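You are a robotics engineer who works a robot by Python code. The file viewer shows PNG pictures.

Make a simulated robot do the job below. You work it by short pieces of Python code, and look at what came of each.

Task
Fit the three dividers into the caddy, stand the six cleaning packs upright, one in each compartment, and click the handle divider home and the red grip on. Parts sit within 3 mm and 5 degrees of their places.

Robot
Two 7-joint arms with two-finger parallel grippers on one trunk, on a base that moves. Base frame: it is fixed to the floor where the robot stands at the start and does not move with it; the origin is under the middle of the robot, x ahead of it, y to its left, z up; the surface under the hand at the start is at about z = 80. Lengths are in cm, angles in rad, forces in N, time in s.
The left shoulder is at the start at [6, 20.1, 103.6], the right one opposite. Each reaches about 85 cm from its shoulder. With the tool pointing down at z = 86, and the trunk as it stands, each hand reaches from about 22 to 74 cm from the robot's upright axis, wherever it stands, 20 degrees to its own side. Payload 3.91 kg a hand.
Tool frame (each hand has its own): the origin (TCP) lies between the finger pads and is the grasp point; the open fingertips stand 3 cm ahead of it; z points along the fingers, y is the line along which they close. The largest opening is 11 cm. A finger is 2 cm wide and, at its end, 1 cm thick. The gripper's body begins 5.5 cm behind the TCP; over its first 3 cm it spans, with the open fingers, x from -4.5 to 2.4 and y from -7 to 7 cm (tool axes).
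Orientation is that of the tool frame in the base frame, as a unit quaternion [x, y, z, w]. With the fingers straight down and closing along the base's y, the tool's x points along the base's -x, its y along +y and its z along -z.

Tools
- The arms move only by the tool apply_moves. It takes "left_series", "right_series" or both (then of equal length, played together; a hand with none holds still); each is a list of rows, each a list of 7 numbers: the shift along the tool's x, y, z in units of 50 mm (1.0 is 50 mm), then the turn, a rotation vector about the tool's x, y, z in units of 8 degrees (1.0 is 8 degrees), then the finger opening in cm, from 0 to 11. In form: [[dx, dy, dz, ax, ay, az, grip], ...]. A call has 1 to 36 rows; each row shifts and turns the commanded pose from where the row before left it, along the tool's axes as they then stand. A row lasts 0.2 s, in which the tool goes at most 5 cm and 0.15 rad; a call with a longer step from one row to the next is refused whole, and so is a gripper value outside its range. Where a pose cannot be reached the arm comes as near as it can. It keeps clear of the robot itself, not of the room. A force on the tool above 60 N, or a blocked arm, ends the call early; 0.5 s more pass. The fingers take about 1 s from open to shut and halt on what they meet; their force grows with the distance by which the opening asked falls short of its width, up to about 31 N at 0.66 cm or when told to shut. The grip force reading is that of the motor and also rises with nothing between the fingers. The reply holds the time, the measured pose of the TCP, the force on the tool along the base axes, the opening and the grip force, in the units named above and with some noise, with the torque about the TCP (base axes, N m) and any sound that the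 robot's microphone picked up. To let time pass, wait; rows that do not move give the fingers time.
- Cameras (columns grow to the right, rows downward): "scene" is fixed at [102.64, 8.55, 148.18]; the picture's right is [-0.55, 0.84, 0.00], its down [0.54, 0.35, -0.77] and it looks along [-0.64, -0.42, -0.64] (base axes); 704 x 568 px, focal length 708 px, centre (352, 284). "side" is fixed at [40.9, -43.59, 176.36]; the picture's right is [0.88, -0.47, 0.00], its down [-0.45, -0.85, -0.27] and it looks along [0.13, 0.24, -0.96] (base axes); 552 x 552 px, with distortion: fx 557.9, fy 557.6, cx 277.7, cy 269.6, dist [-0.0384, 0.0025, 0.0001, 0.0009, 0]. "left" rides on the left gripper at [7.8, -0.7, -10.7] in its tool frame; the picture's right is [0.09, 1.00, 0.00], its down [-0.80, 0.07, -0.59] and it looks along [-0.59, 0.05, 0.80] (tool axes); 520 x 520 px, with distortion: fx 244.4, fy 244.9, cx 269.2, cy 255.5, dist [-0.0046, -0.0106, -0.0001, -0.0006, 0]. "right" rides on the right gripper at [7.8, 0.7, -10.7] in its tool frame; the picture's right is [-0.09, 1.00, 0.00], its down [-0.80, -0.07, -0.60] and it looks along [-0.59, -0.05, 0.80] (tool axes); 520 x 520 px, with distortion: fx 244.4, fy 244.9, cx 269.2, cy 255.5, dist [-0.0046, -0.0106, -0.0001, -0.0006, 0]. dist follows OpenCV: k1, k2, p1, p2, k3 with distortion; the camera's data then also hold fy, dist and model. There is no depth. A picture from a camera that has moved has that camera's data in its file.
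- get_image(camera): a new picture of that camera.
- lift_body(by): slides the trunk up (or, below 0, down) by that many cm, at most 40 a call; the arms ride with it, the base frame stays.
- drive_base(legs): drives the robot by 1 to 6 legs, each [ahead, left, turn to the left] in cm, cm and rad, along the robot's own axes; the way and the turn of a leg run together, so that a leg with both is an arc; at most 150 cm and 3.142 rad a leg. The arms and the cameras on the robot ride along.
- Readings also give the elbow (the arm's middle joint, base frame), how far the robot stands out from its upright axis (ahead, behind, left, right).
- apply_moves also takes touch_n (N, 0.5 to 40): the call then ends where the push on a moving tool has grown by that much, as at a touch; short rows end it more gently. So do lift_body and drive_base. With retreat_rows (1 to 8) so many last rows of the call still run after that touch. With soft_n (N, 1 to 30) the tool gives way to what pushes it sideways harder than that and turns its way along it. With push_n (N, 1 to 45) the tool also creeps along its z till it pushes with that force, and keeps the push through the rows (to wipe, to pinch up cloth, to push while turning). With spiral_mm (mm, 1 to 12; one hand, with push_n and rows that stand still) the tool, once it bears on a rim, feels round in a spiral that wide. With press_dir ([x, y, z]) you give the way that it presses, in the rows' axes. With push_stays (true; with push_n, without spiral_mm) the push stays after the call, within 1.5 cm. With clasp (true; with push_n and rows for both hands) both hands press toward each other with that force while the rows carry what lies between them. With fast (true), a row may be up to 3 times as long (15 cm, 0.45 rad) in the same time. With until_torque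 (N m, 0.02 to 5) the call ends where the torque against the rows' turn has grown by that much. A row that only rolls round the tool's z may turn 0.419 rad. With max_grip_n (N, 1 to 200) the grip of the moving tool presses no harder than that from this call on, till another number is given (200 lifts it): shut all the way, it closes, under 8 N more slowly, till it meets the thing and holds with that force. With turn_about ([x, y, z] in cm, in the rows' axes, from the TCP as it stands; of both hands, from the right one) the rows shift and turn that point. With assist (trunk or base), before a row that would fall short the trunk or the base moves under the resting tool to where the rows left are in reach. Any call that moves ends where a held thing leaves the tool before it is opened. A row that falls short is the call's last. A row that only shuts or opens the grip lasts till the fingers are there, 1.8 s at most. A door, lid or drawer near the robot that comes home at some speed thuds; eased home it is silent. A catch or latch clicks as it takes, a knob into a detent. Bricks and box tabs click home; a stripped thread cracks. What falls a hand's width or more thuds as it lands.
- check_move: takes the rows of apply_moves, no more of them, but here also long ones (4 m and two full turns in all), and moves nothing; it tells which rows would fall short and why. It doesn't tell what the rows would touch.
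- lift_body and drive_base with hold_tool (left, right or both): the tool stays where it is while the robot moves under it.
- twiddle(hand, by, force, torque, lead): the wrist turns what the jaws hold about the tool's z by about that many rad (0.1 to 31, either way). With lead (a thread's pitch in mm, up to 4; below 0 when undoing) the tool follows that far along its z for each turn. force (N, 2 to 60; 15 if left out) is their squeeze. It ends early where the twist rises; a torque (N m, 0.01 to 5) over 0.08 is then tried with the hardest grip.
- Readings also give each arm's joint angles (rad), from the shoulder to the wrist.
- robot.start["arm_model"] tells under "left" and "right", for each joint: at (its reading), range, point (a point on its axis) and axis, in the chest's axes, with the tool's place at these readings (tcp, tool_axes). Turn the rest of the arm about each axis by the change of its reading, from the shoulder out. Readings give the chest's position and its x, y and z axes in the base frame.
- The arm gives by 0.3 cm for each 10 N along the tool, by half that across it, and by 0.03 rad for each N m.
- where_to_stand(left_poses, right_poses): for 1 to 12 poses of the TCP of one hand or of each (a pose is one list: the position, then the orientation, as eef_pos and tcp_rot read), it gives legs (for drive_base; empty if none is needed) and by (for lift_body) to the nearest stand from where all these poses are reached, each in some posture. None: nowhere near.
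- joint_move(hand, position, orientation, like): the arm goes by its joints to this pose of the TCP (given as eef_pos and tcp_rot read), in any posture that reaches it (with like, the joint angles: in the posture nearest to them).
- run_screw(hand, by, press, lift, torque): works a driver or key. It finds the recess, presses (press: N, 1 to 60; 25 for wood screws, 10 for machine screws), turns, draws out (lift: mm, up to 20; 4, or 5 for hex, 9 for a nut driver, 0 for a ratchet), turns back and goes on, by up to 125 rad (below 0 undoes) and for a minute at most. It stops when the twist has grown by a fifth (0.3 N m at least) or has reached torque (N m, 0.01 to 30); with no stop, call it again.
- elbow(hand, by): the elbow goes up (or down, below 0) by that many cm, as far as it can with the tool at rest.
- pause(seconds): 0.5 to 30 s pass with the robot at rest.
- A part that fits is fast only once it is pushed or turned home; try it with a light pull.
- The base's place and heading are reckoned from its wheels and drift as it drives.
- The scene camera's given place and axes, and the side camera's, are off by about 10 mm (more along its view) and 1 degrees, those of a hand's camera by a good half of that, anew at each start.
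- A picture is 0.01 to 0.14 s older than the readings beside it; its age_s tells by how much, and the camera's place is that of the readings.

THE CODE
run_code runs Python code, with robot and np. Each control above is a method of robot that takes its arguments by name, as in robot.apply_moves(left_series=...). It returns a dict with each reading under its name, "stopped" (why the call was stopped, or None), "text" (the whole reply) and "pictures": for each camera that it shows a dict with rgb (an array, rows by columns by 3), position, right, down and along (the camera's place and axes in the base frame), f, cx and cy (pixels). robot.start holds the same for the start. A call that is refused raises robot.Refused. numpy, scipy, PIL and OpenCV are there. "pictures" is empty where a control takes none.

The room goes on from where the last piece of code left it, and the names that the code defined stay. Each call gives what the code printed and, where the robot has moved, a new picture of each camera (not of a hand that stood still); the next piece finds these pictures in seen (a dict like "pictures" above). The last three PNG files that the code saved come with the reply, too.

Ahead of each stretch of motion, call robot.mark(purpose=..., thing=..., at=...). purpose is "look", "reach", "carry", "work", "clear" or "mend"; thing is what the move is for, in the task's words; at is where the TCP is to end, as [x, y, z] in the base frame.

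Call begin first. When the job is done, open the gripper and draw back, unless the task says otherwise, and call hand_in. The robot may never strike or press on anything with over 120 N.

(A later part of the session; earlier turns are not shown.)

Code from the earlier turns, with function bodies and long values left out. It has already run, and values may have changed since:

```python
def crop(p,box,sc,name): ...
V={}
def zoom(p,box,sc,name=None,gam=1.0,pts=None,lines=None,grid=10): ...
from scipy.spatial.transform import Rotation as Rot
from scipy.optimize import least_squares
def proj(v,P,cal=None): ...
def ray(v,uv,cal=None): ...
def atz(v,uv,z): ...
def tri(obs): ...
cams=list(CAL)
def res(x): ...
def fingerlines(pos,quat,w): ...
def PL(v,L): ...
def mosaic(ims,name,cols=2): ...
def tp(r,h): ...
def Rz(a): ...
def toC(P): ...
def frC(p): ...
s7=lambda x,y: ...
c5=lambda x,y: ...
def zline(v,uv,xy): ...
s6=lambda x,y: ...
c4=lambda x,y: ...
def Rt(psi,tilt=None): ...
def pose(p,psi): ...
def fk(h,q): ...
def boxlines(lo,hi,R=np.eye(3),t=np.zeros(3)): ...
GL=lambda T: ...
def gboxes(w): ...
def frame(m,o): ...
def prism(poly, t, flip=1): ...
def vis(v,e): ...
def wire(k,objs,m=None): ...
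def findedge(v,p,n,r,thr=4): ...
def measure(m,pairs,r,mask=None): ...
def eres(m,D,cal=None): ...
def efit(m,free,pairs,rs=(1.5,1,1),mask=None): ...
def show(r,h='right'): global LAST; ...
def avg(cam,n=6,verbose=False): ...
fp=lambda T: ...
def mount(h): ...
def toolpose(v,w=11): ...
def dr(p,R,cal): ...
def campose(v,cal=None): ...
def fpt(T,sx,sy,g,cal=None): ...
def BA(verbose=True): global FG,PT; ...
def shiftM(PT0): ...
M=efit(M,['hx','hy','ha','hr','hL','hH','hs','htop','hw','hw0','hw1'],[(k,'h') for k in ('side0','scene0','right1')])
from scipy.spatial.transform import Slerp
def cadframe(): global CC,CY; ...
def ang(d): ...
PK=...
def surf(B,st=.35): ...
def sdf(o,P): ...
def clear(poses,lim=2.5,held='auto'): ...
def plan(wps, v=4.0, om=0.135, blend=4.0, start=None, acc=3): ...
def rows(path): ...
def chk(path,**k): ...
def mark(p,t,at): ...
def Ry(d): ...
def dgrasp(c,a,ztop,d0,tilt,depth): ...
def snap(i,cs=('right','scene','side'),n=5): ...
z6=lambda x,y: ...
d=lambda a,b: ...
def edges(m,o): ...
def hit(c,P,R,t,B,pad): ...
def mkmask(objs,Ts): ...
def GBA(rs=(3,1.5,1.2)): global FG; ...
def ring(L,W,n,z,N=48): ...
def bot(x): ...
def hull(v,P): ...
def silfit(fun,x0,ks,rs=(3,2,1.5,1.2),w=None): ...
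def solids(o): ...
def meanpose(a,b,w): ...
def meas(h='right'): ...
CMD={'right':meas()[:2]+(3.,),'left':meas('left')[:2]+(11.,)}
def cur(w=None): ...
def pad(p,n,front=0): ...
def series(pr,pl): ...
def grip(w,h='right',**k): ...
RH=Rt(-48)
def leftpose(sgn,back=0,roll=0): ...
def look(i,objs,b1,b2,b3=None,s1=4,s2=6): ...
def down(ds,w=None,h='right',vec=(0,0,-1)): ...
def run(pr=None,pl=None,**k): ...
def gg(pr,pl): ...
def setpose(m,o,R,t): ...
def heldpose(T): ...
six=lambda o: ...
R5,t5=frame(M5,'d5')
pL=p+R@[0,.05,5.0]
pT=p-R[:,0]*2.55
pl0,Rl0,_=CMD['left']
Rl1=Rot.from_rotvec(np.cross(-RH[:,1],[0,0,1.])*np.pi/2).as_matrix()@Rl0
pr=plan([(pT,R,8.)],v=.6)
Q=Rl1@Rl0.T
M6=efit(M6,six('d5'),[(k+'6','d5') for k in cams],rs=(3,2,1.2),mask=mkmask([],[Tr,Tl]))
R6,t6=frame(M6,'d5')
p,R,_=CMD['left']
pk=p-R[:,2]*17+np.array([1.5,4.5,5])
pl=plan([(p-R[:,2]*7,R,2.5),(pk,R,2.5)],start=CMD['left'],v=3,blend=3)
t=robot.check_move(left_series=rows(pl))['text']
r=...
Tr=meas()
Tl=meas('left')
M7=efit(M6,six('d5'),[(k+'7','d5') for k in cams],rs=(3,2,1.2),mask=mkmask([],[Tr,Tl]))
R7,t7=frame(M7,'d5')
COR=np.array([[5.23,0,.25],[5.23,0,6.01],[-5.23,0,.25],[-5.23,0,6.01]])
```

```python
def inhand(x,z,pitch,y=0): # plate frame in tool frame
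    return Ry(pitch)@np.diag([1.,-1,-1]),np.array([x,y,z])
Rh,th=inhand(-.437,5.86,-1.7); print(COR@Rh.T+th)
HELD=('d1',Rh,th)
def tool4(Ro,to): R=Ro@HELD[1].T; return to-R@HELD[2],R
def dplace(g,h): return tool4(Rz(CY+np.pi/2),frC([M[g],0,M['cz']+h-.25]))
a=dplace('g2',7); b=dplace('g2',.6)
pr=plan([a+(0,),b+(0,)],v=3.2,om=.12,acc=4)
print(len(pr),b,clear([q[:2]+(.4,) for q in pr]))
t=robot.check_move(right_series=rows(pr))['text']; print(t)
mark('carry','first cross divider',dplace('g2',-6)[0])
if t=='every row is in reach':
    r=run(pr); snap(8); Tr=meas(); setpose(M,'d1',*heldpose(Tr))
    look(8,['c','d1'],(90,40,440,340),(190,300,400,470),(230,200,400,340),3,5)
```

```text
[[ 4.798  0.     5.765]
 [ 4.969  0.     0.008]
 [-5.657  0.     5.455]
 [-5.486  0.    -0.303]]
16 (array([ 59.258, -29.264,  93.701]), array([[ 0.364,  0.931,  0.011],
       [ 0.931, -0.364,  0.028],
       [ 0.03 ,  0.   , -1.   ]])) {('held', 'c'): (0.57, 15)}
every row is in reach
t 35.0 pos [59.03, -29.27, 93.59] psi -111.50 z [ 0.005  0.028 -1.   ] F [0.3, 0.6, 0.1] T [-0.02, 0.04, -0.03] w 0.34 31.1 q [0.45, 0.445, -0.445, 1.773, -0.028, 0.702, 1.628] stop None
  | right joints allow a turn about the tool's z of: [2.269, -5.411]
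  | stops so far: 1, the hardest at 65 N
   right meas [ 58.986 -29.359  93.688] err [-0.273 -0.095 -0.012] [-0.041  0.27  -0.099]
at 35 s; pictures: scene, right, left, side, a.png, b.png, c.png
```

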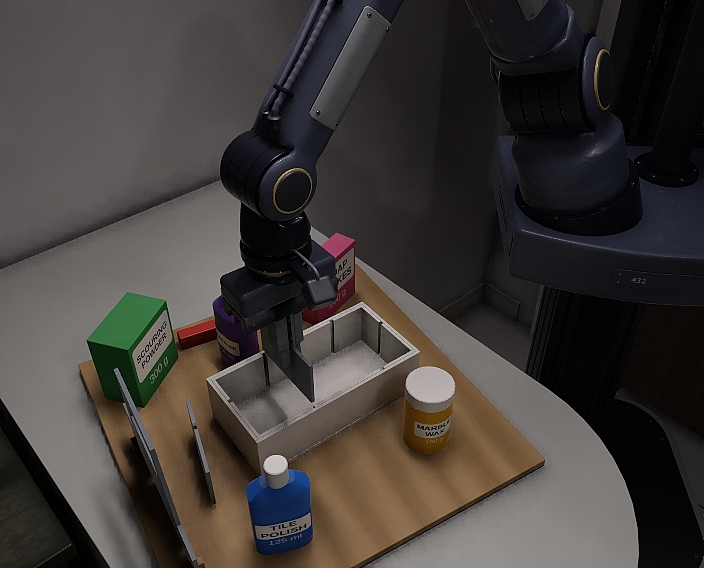

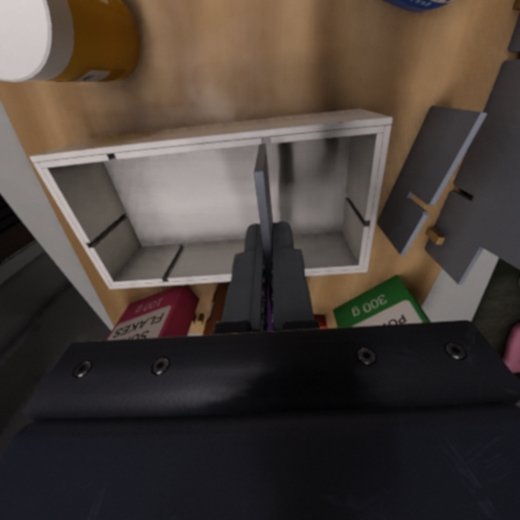

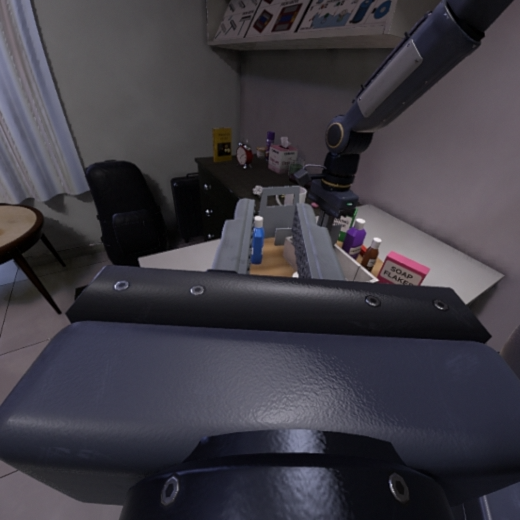

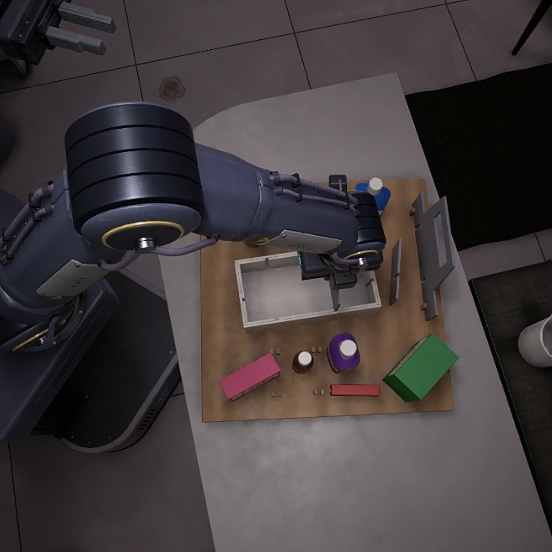

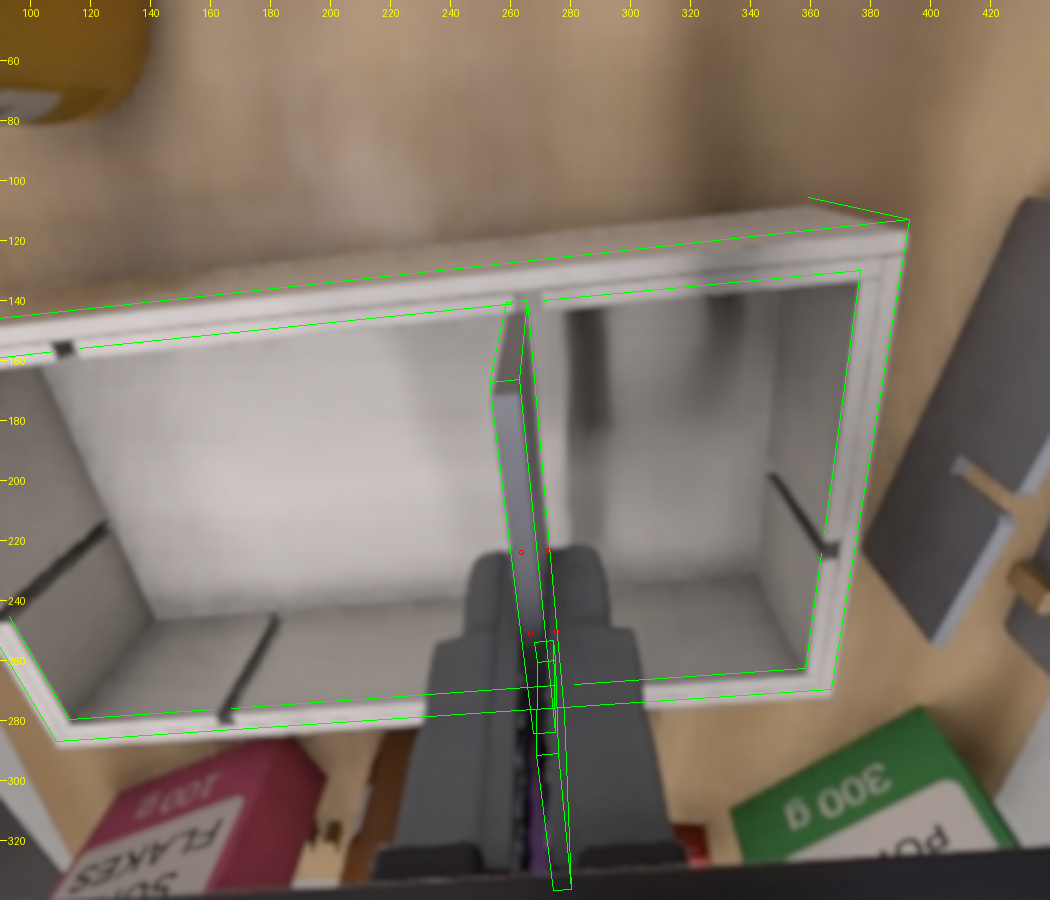

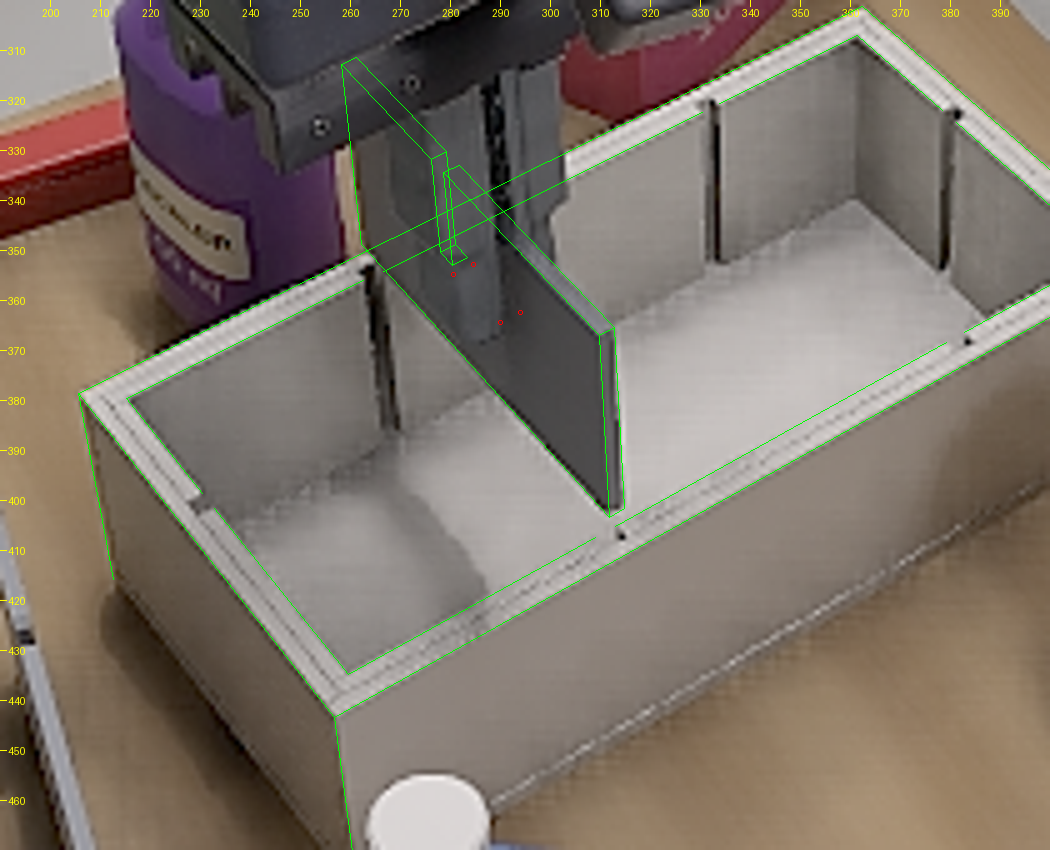

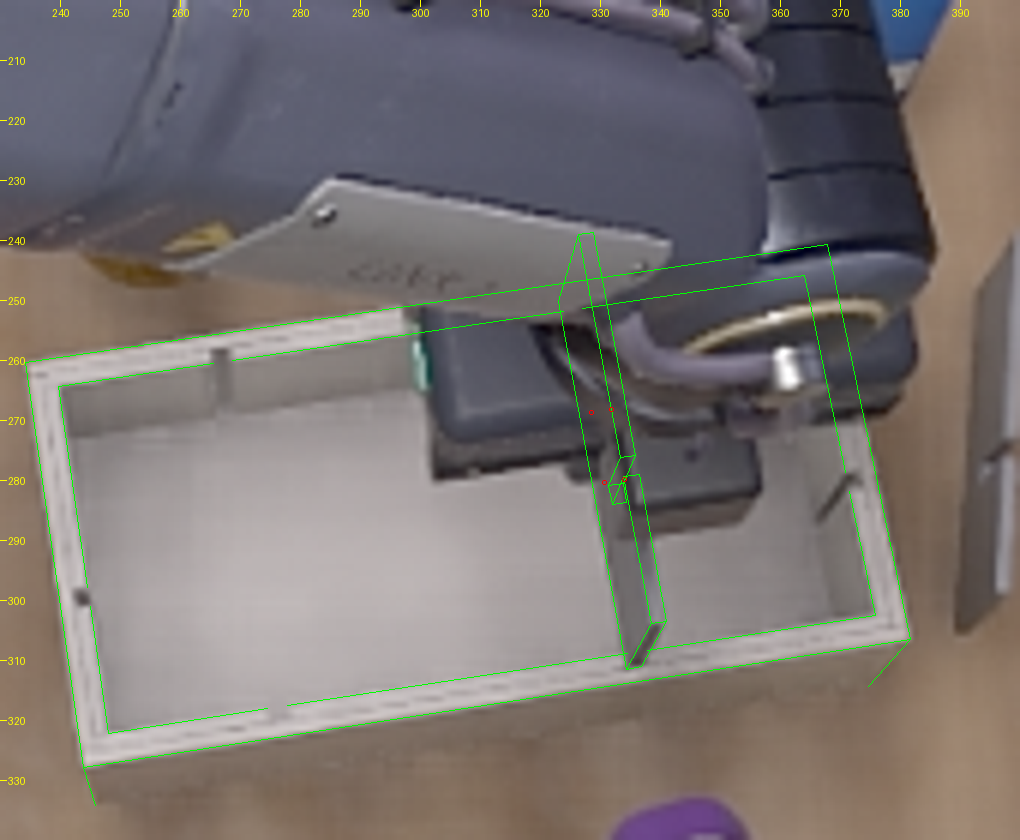

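```python
def relocate(k,objs,mask,rs=(4,2,1.2),m=None):
    # refine a hand view's own pose against fixed models
    m=m or M; v=V[k]; campose(v)
    if 'p0' not in v: v['p0'],v['R0']=v['position'].copy(),v['_R'].copy()
    def setx(x):
        v['position']=v['p0']+x[:3]; v['_R']=Rot.from_rotvec(x[3:]).as_matrix()@v['R0']; v['right'],v['down'],v['along']=v['_R'].T
    x=np.zeros(6)
    for r_ in rs:
        setx(x); D=measure(m,[(k,o) for o in objs],r_,mask)
        def f(x):
            setx(x); e=np.concatenate(eres(m,D))/(.3*max(1,r_-1)); return np.r_[np.sign(e)*np.sqrt(np.log1p(e*e))*.5,x[:3]/.15,x[3:]/.002]
        x=least_squares(f,x,x_scale='jac').x
    setx(x); print('reloc',x[:3],np.degrees(x[3:]),[round(float(np.median(abs(e))),2) for e in eres(m,D)])
    return toolpose(v,v.get('w',11))
mk=mkmask(['c','d1','d2','h']+list(PK),[Tr])
Tv=relocate('right8',['c','d2'],mk); print(Tv[0],Tr[0],np.degrees(Rot.from_matrix(Tv[1]@CMD['right'][1].T).as_rotvec()))
mk=mkmask(['c'],[Tv])
M8=efit(M,six('d1'),[(k+'8','d1') for k in ('scene','side','right')],rs=(2,1.5,1.2),mask=mk)
R8,t8=frame(M8,'d1'); print(toC(COR@R8.T+t8)); Rv,tv=heldpose(Tv); print(toC(COR@Rv.T+tv))
v=V['right8']
mosaic([zoom(v,(245,120,290,180),10,gam=1.3,lines=wire(v,['c','d1'],M8)),zoom(v,(245,120,290,180),10,gam=1.3),zoom(v,(90,135,135,175),10,lines=wire(v,['c'],M8)),zoom(v,(145,255,190,295),10,lines=wire(v,['c'],M8)),zoom(v,(345,200,390,240),10,lines=wire(v,['c'],M8)),zoom(v,(70,225,115,265),10,lines=wire(v,['c'],M8))],'a.png',3)
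```

```text
reloc [ 0.047  0.169 -0.054] [ 0.011 -0.088 -0.095] [0.12, 0.32]
[ 58.994 -29.271  93.726] [ 58.986 -29.359  93.688] [-0.08   0.132 -0.126]
{'d1x': 58.833, 'd1y': -29.624, 'd1z': 87.738, 'd1a': 68.572, 'd1p': 0.004, 'd1r': 0.223}
[('scene8', 'd1', 56, 0.11), ('side8', 'd1', 19, 0.13), ('right8', 'd1', 67, 0.2)]
[[ 3.675  5.003 87.988]
 [ 3.697  5.004 93.748]
 [ 3.658 -5.457 87.989]
 [ 3.68  -5.456 93.748]]
[[ 3.688  5.116 88.095]
 [ 3.698  5.128 93.855]
 [ 3.665 -5.344 88.117]
 [ 3.675 -5.332 93.877]]
at 35 s; pictures: a.png
```

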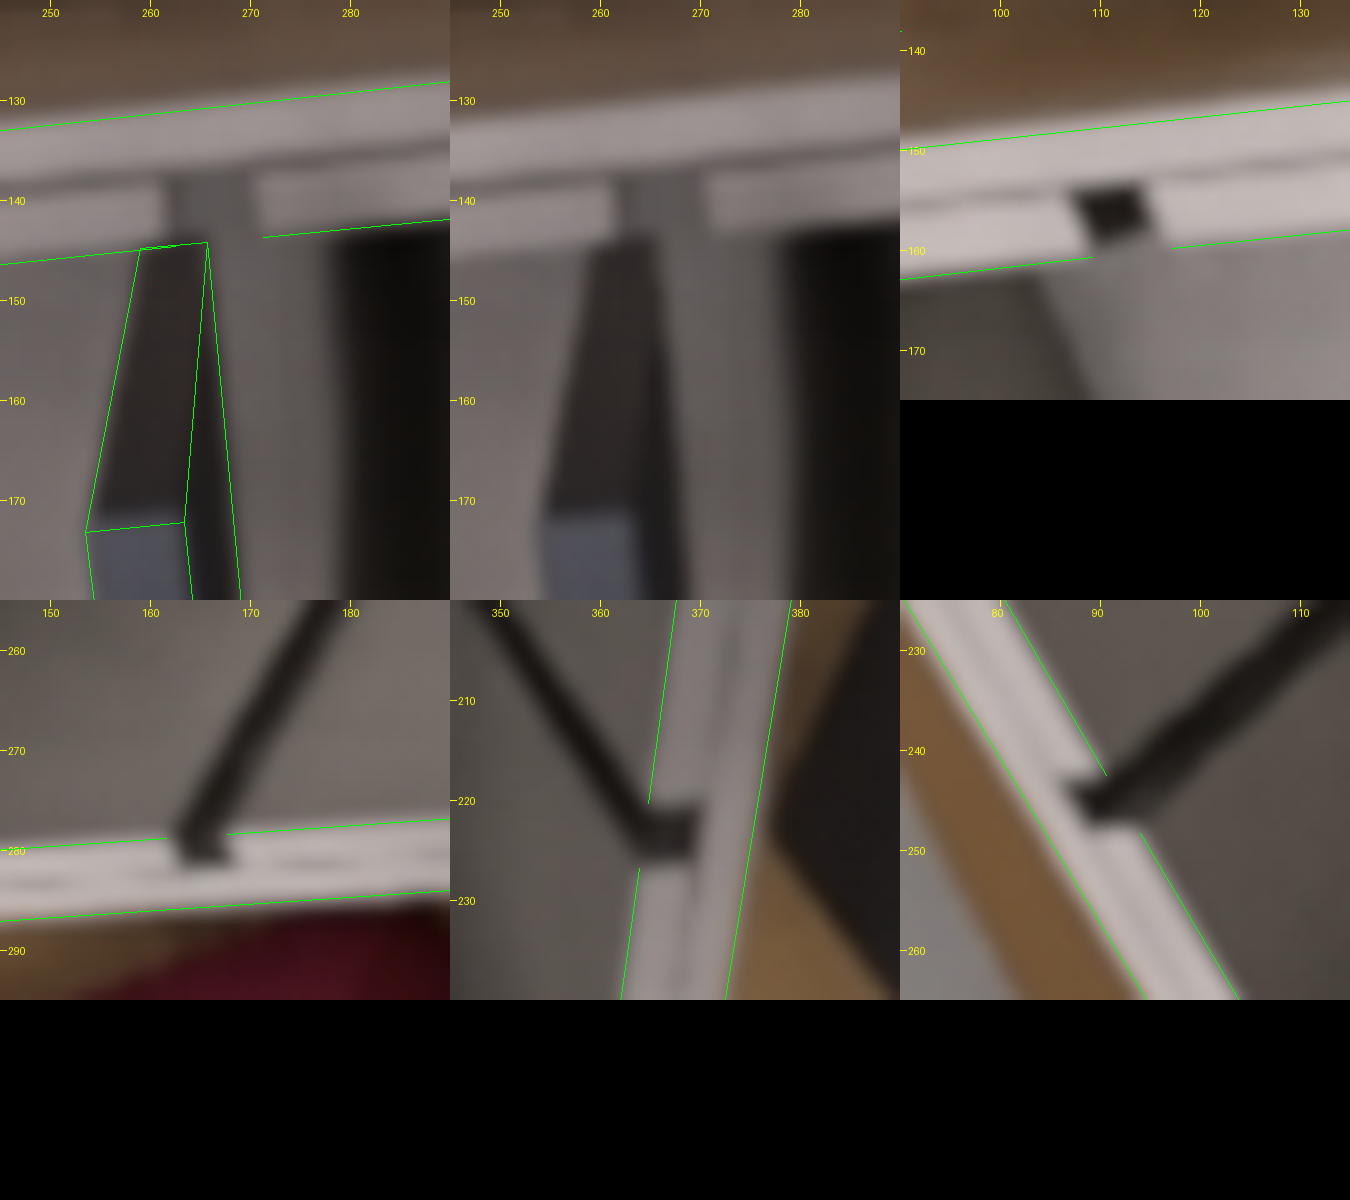

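```python
M['g2']=3.905; M['dt']=.18
def nudge(d,rot=(0,0,0),n=2,about=None):
    p,R,g=CMD['right']; Q=Rot.from_rotvec(Rz(CY)@np.radians(rot)).as_matrix(); c=p if about is None else about
    p1=c+Q@(p-c)+Rz(CY)@np.array(d,float); sl=Slerp([0,1],Rot.from_matrix([R,Q@R]))
    return [(p+(p1-p)*t,sl(t).as_matrix(),g) for t in np.linspace(0,1,n+1)]
r=run(nudge([.23,.17,-.3])); snap(9); Tr=meas(); setpose(M,'d1',R8,t8+Rz(CY)@[.23,.2,-.3])
Tv=relocate('right9',['c','d2'],mkmask(['c','d1','d2','h']+list(PK),[Tr])); print(Tv[0])
M8=efit(M,six('d1'),[(k+'9','d1') for k in ('scene','side','right')],rs=(2,1.5,1.2),mask=mkmask(['c'],[Tv]))
R8,t8=frame(M8,'d1'); print(toC(COR@R8.T+t8)); Rv,tv=heldpose(Tv); print(toC(COR@Rv.T+tv))
v=V['right9']
mosaic([zoom(v,(245,120,290,180),10,gam=1.1,lines=wire(v,['c','d1'],M8)),zoom(v,(245,120,290,180),10,gam=1.1),zoom(V['side9'],(315,280,360,325),10),zoom(V['scene9'],(245,330,290,375),10),zoom(V['scene9'],(290,380,335,425),10)],'a.png',3)
```

```text
t 35.6 pos [59.37, -29.21, 93.44] psi -111.51 z [ 0.006  0.026 -1.   ] F [0.1, -0.2, 0.6] T [-0.02, 0.0, -0.01] w 0.34 30.8 q [0.45, 0.457, -0.443, 1.766, -0.023, 0.698, 1.63] stop None
  | right joints allow a turn about the tool's z of: [2.269, -5.411]
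  | stops so far: 1, the hardest at 65 N
   right meas [ 59.347 -29.258  93.441] err [-0.188 -0.068  0.04 ] [-0.1    0.254 -0.149]
reloc [-0.076  0.137  0.027] [-0.029 -0.134 -0.026] [0.12, 0.22]
[ 59.27  -29.173  93.463]
{'d1x': 59.141, 'd1y': -29.497, 'd1z': 87.485, 'd1a': 68.544, 'd1p': -0.053, 'd1r': 0.092}
[('scene9', 'd1', 54, 0.08), ('side9', 'd1', 18, 0.13), ('right9', 'd1', 67, 0.25)]
[[ 3.917  5.233 87.739]
 [ 3.926  5.228 93.499]
 [ 3.895 -5.227 87.73 ]
 [ 3.905 -5.232 93.49 ]]
[[ 3.916  5.302 87.828]
 [ 3.921  5.32  93.588]
 [ 3.887 -5.158 87.86 ]
 [ 3.893 -5.14  93.62 ]]
at 36 s; pictures: scene, right, side, a.png
```

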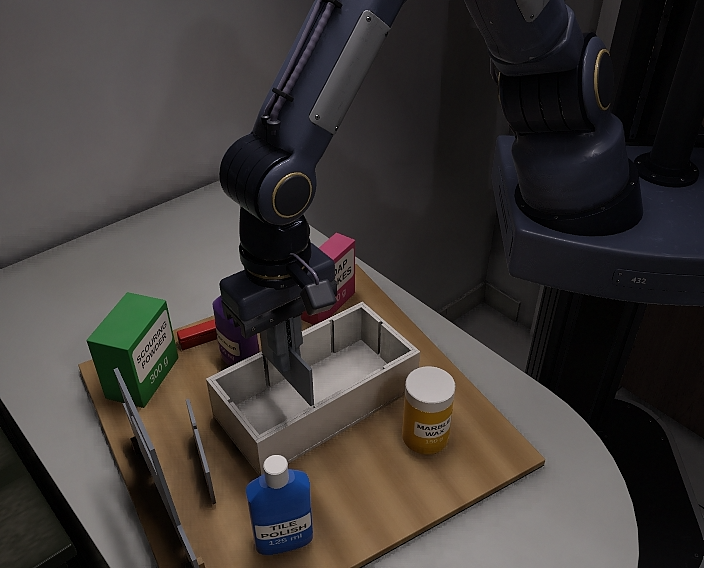

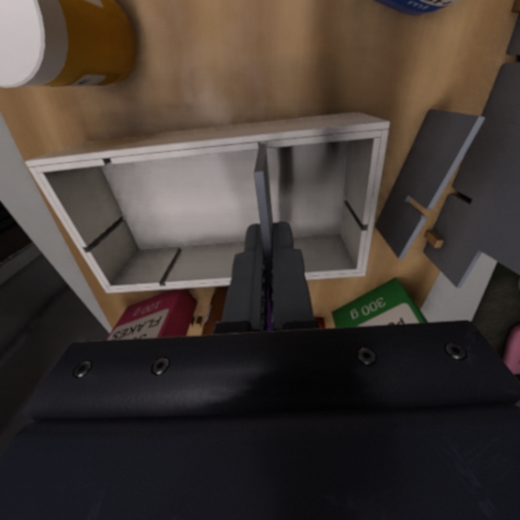

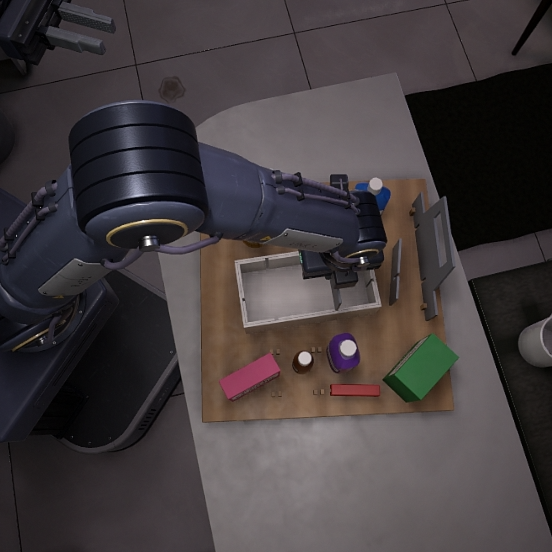

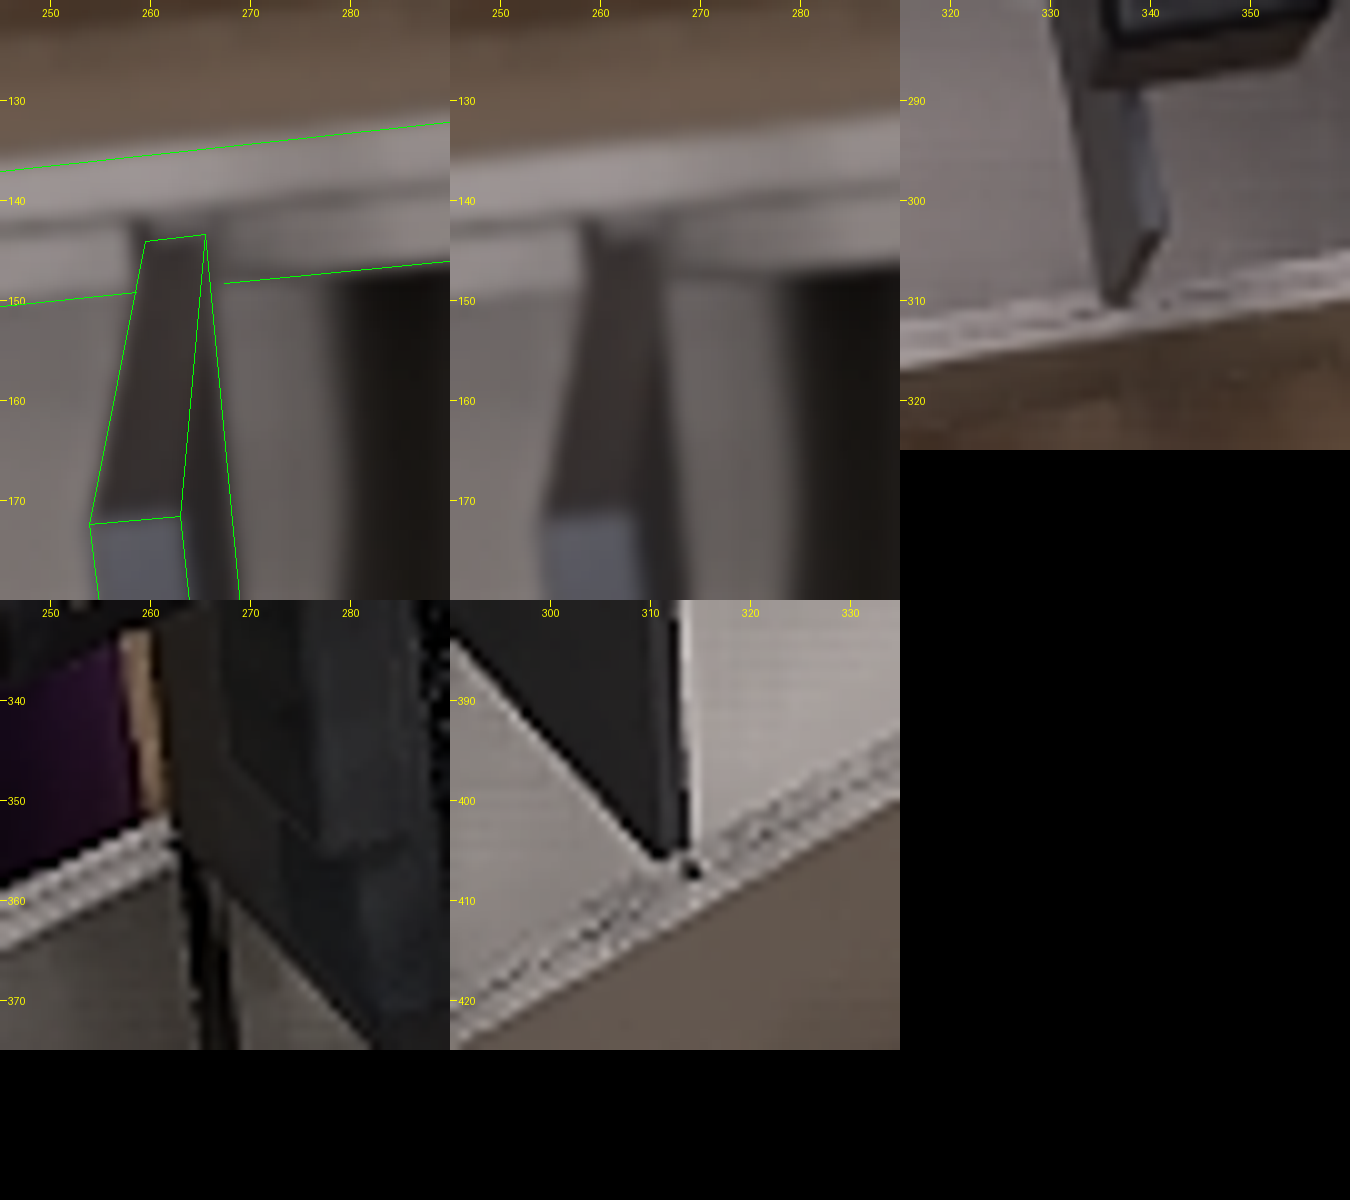

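```python
pr=down([.15,.15,.15,.2,.3]+[.45]*10+[.3,.2,.15,.15,.15,.15]); pr=[pr[0]]+[(p+Rz(CY)@[0,-.03,0],R,g) for p,R,g in pr[1:]]
r=run(pr,touch_n=4)
```

```text
t 40.0 pos [59.4, -29.16, 87.58] psi -111.35 z [ 0.006  0.026 -1.   ] F [0.9, -0.9, 0.9] T [-0.08, -0.02, 0.06] w 0.34 31.0 q [0.527, 0.599, -0.403, 1.765, 0.037, 0.553, 1.578] stop stopped in row 19 (right hand): the force on the tool changed by as much as was asked; the commanded pose now lies on the row's line, as far along as the tool got
  | right joints allow a turn about the tool's z of: [2.269, -5.411]
  | stops so far: 1, the hardest at 65 N
  | stopped in row 19 (right hand): the force on the tool changed by as much as was asked; the commanded pose now lies on the row's line, as far along as the tool got
   right meas [ 59.294 -29.224  87.532] err [-0.229 -0.006 -0.   ] [-0.115  0.24  -0.027]
at 40 s; pictures: scene, right, side
```

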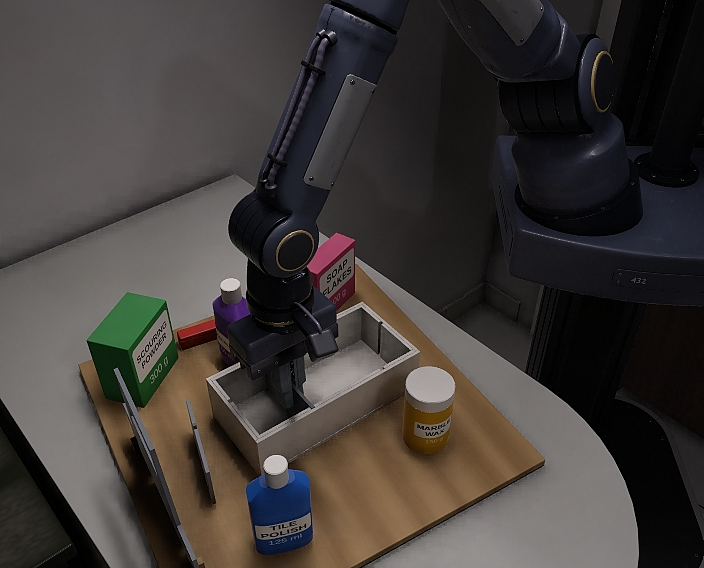

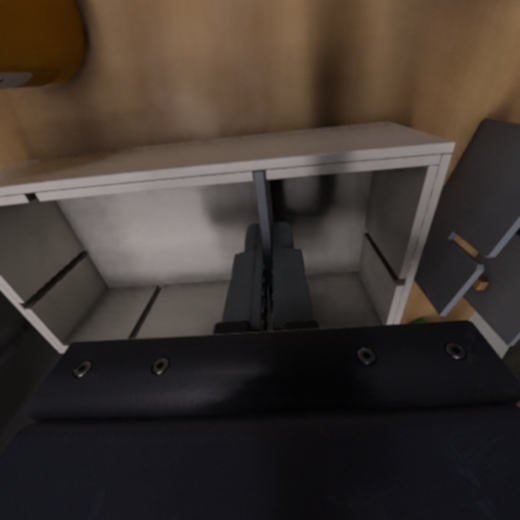

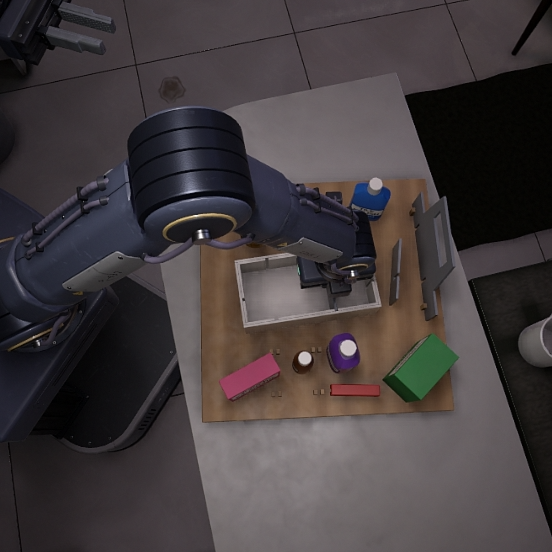

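```python
snap(10); Tr=meas(); setpose(M,'d1',R8,t8+[0,0,-5.9])
Tv=relocate('right10',['c','d2'],mkmask(['c','d1','d2','h']+list(PK),[Tr])); print(Tv[0],np.degrees(Rot.from_matrix(Tv[1]@CMD['right'][1].T).as_rotvec()))
print('floor',zline(V['scene0'],c5(832,249),frC([-10.51,-4.91,0])),zline(V['right8'],(90+156/3,40+621/3),frC([-10.51,-4.91,0])))
look(10,['c','d1','d2','h'],(200,100,520,340),(230,340,360,440),None,4,7)
zt=M['zb']+M['dH']
def Rx(d): return Rot.from_euler('x',d,degrees=True).as_matrix()
def dgrasp2(d0,tilt,roll,dep):
    R2,t2=frame(M,'d2'); p,R=dgrasp(t2,M['d2a'],zt,d0,tilt,dep)
    Rh,th=R.T@R2,R.T@(t2-p)
    Q=Rot.from_rotvec(-R2[:,0]*np.radians(roll)).as_matrix(); c=np.r_[t2[:2],zt-1.3]
    return c+Q@(p-c),Q@R,Rh,th
for a in [(0,0,9,2.2),(2.5,0,6,2.2),(3,8,5,2.4),(3,12,5,2.5),(3,15,4,2.5),(3,20,3,2.6),(3,25,0,2.6),(3,30,0,2.6)]:
    p,R,Rh,th=dgrasp2(*a); HELD=('d2',Rh,th)
    print(a,clear([(p,R,2)],held=None),clear([dplace('g1',-5.7)+(1.6,)],held=None))
```

```text
reloc [-0.026  0.179 -0.025] [-0.067 -0.257  0.038] [0.16, 0.43]
[ 59.215 -29.123  87.45 ] [-0.21  -0.031 -0.007]
floor [ 43.896 -28.779  81.669] [ 43.921 -28.816  81.809]
(0, 0, 9, 2.2) {('g', 'c'): (1.21, 0), ('g', 'd2'): (0.62, 0), ('g', 'h'): (0.76, 0), ('g', 'blue'): (2.5, 0)} {('g', 'c'): (2.36, 0)}
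(2.5, 0, 6, 2.2) {('g', 'c'): (0.67, 0), ('g', 'd2'): (0.68, 0), ('g', 'h'): (0.72, 0)} {('g', 'c'): (1.41, 0)}
(3, 8, 5, 2.4) {('g', 'c'): (0.54, 0), ('g', 'd2'): (0.69, 0), ('g', 'h'): (0.8, 0)} {('g', 'c'): (0.9, 0)}
(3, 12, 5, 2.5) {('g', 'c'): (0.53, 0), ('g', 'd2'): (0.68, 0), ('g', 'h'): (0.87, 0)} {('g', 'c'): (0.9, 0)}
(3, 15, 4, 2.5) {('g', 'c'): (0.55, 0), ('g', 'd2'): (0.7, 0), ('g', 'h'): (0.79, 0)} {('g', 'c'): (0.86, 0)}
(3, 20, 3, 2.6) {('g', 'c'): (0.56, 0), ('g', 'd2'): (0.72, 0), ('g', 'h'): (0.74, 0)} {('g', 'c'): (0.83, 0), ('g', 'pink'): (2.02, 0), ('g', 'brown'): (2.38, 0)}
(3, 25, 0, 2.6) {('g', 'c'): (0.64, 0), ('g', 'd2'): (0.8, 0), ('g', 'h'): (0.64, 0)} {('g', 'c'): (0.76, 0), ('g', 'pink'): (1.34, 0), ('g', 'brown'): (1.8, 0)}
(3, 30, 0, 2.6) {('g', 'c'): (0.61, 0), ('g', 'd2'): (0.8, 0), ('g', 'h'): (1.15, 0)} {('g', 'c'): (0.7, 0), ('g', 'pink'): (0.68, 0), ('g', 'brown'): (1.18, 0)}
at 40 s; pictures: a.png, b.png
```

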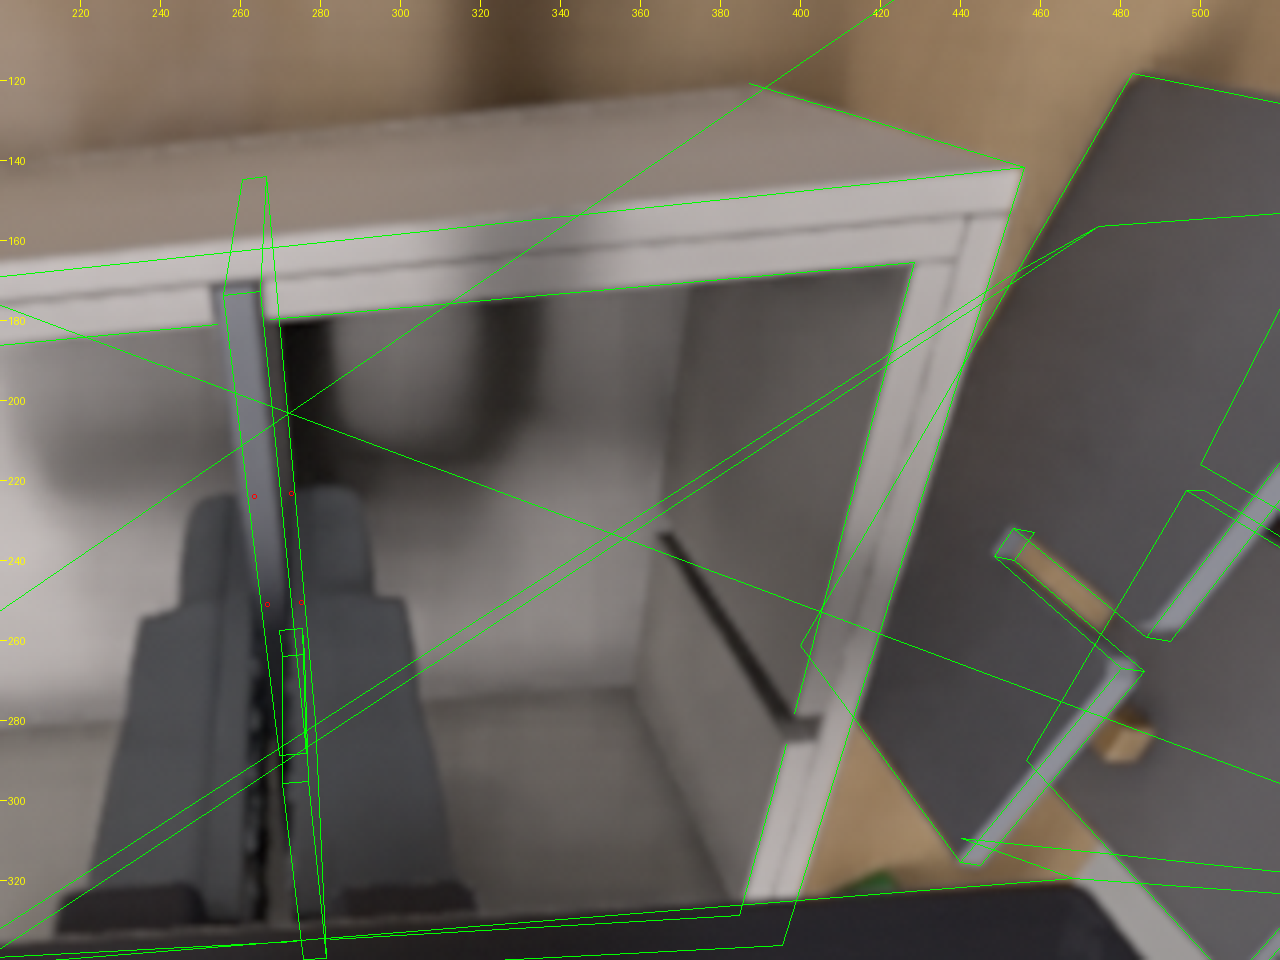

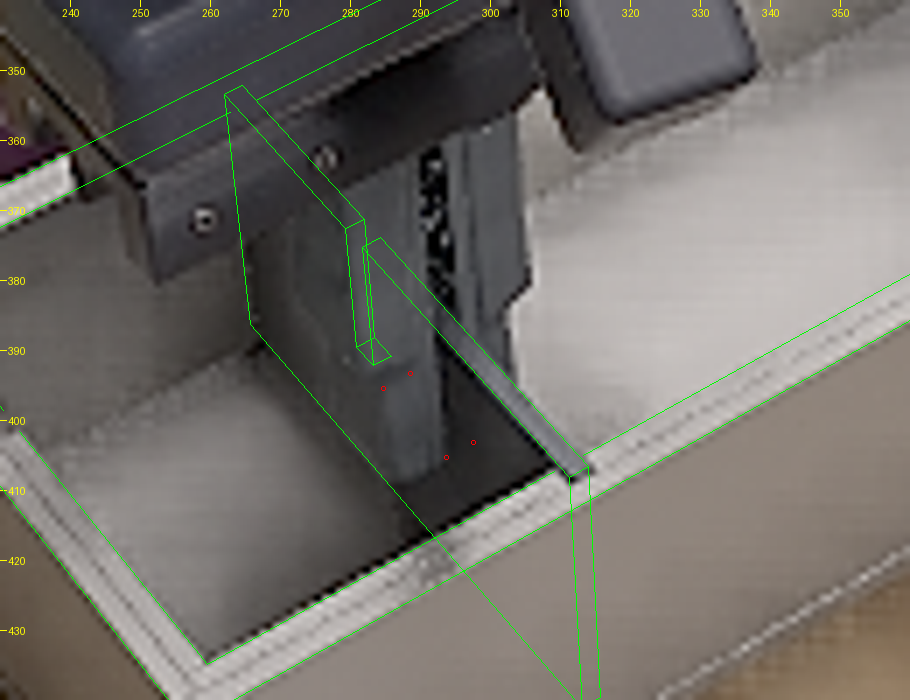

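```python
def PL(v,L):
    c,R=campose(v); out=[]
    for a,b in L:
        P=a+(b-a)*np.linspace(0,1,7)[:,None]; Q=(P-c)@R; ok=(Q[:,2]>0)&(np.hypot(Q[:,0],Q[:,1])<1.7*Q[:,2]); q=proj(v,P)
        out+=[(q[i],q[i+1]) for i in range(6) if ok[i] and ok[i+1]]
    return out
def resync(dp,dr_=(0,0,0)):
    p,R,g=CMD['right']; CMD['right']=(p+np.array(dp),Rot.from_rotvec(np.radians(dr_)).as_matrix()@R,g)
resync([-.26,.01,0.02],[-.08,.14,-.1])
ZF=81.74
setpose(M,'d1',Rz(CY+np.pi/2),frC([M['g2'],0,ZF-.25]))
p2,R2g,Rh2,th2=dgrasp2(3,28,0,2.7); HELD=None
p,R,_=CMD['right']
pr=plan([(p+[0,0,6.5],R,2.2),(p2+[0,0,7],R2g,2.2),(p2+[0,0,4.3],R2g,2.2)],start=(p,R,2.2),v=2.5,om=.1,blend=2.5)
print(len(pr),clear(pr)); t=robot.check_move(right_series=rows(pr+[(p2,R2g,2.2)]))['text']; print(t)
c=clear(pr)
if t=='every row is in reach' and min(v[0] for v in c.values())>.6:
    mark('clear','first cross divider',p+[0,0,6]); grip(2.2)
    mark('reach','second cross divider',p2); run(pr); snap(11)
    look(11,['c','d1','d2','h'],(100,0,440,340),(100,300,340,520),(230,200,460,340),3,4)
```

```text
12 {('g', 'd1'): (0.89, 0), ('g', 'c'): (1.75, 11), ('g', 'd2'): (1.7, 11), ('g', 'h'): (1.38, 11)}
every row is in reach
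t 40.8 pos [59.36, -29.13, 87.6] psi -111.35 z [ 0.006  0.026 -1.   ] F [0.2, -0.4, 0.1] T [0.01, 0.01, -0.06] w 2.23 0.1 q [0.525, 0.599, -0.403, 1.766, 0.035, 0.553, 1.578] stop None
  | right_mean force: [0.18, -0.19, 0.08]
  | right joints allow a turn about the tool's z of: [2.269, -5.411]
  | stops so far: 1, the hardest at 65 N
   right meas [ 59.252 -29.193  87.548] err [-0.011  0.015 -0.003] [-0.033  0.134  0.07 ]
t 43.3 pos [68.54, -36.1, 91.26] psi -126.92 z [ 0.28   0.378 -0.882] F [0.1, 0.5, -0.5] T [-0.02, -0.02, -0.02] w 2.23 0.0 q [0.953, 0.668, -0.171, 1.349, 0.574, 0.878, 1.25] stop None
  | right joints allow a turn about the tool's z of: [1.92, -5.236]
  | stops so far: 1, the hardest at 65 N
   right meas [ 68.441 -36.116  91.242] err [ 0.137 -0.168 -0.271] [ 0.177  0.176 -0.126]
at 43 s; pictures: scene, right, left, side, a.png, b.png, c.png
```

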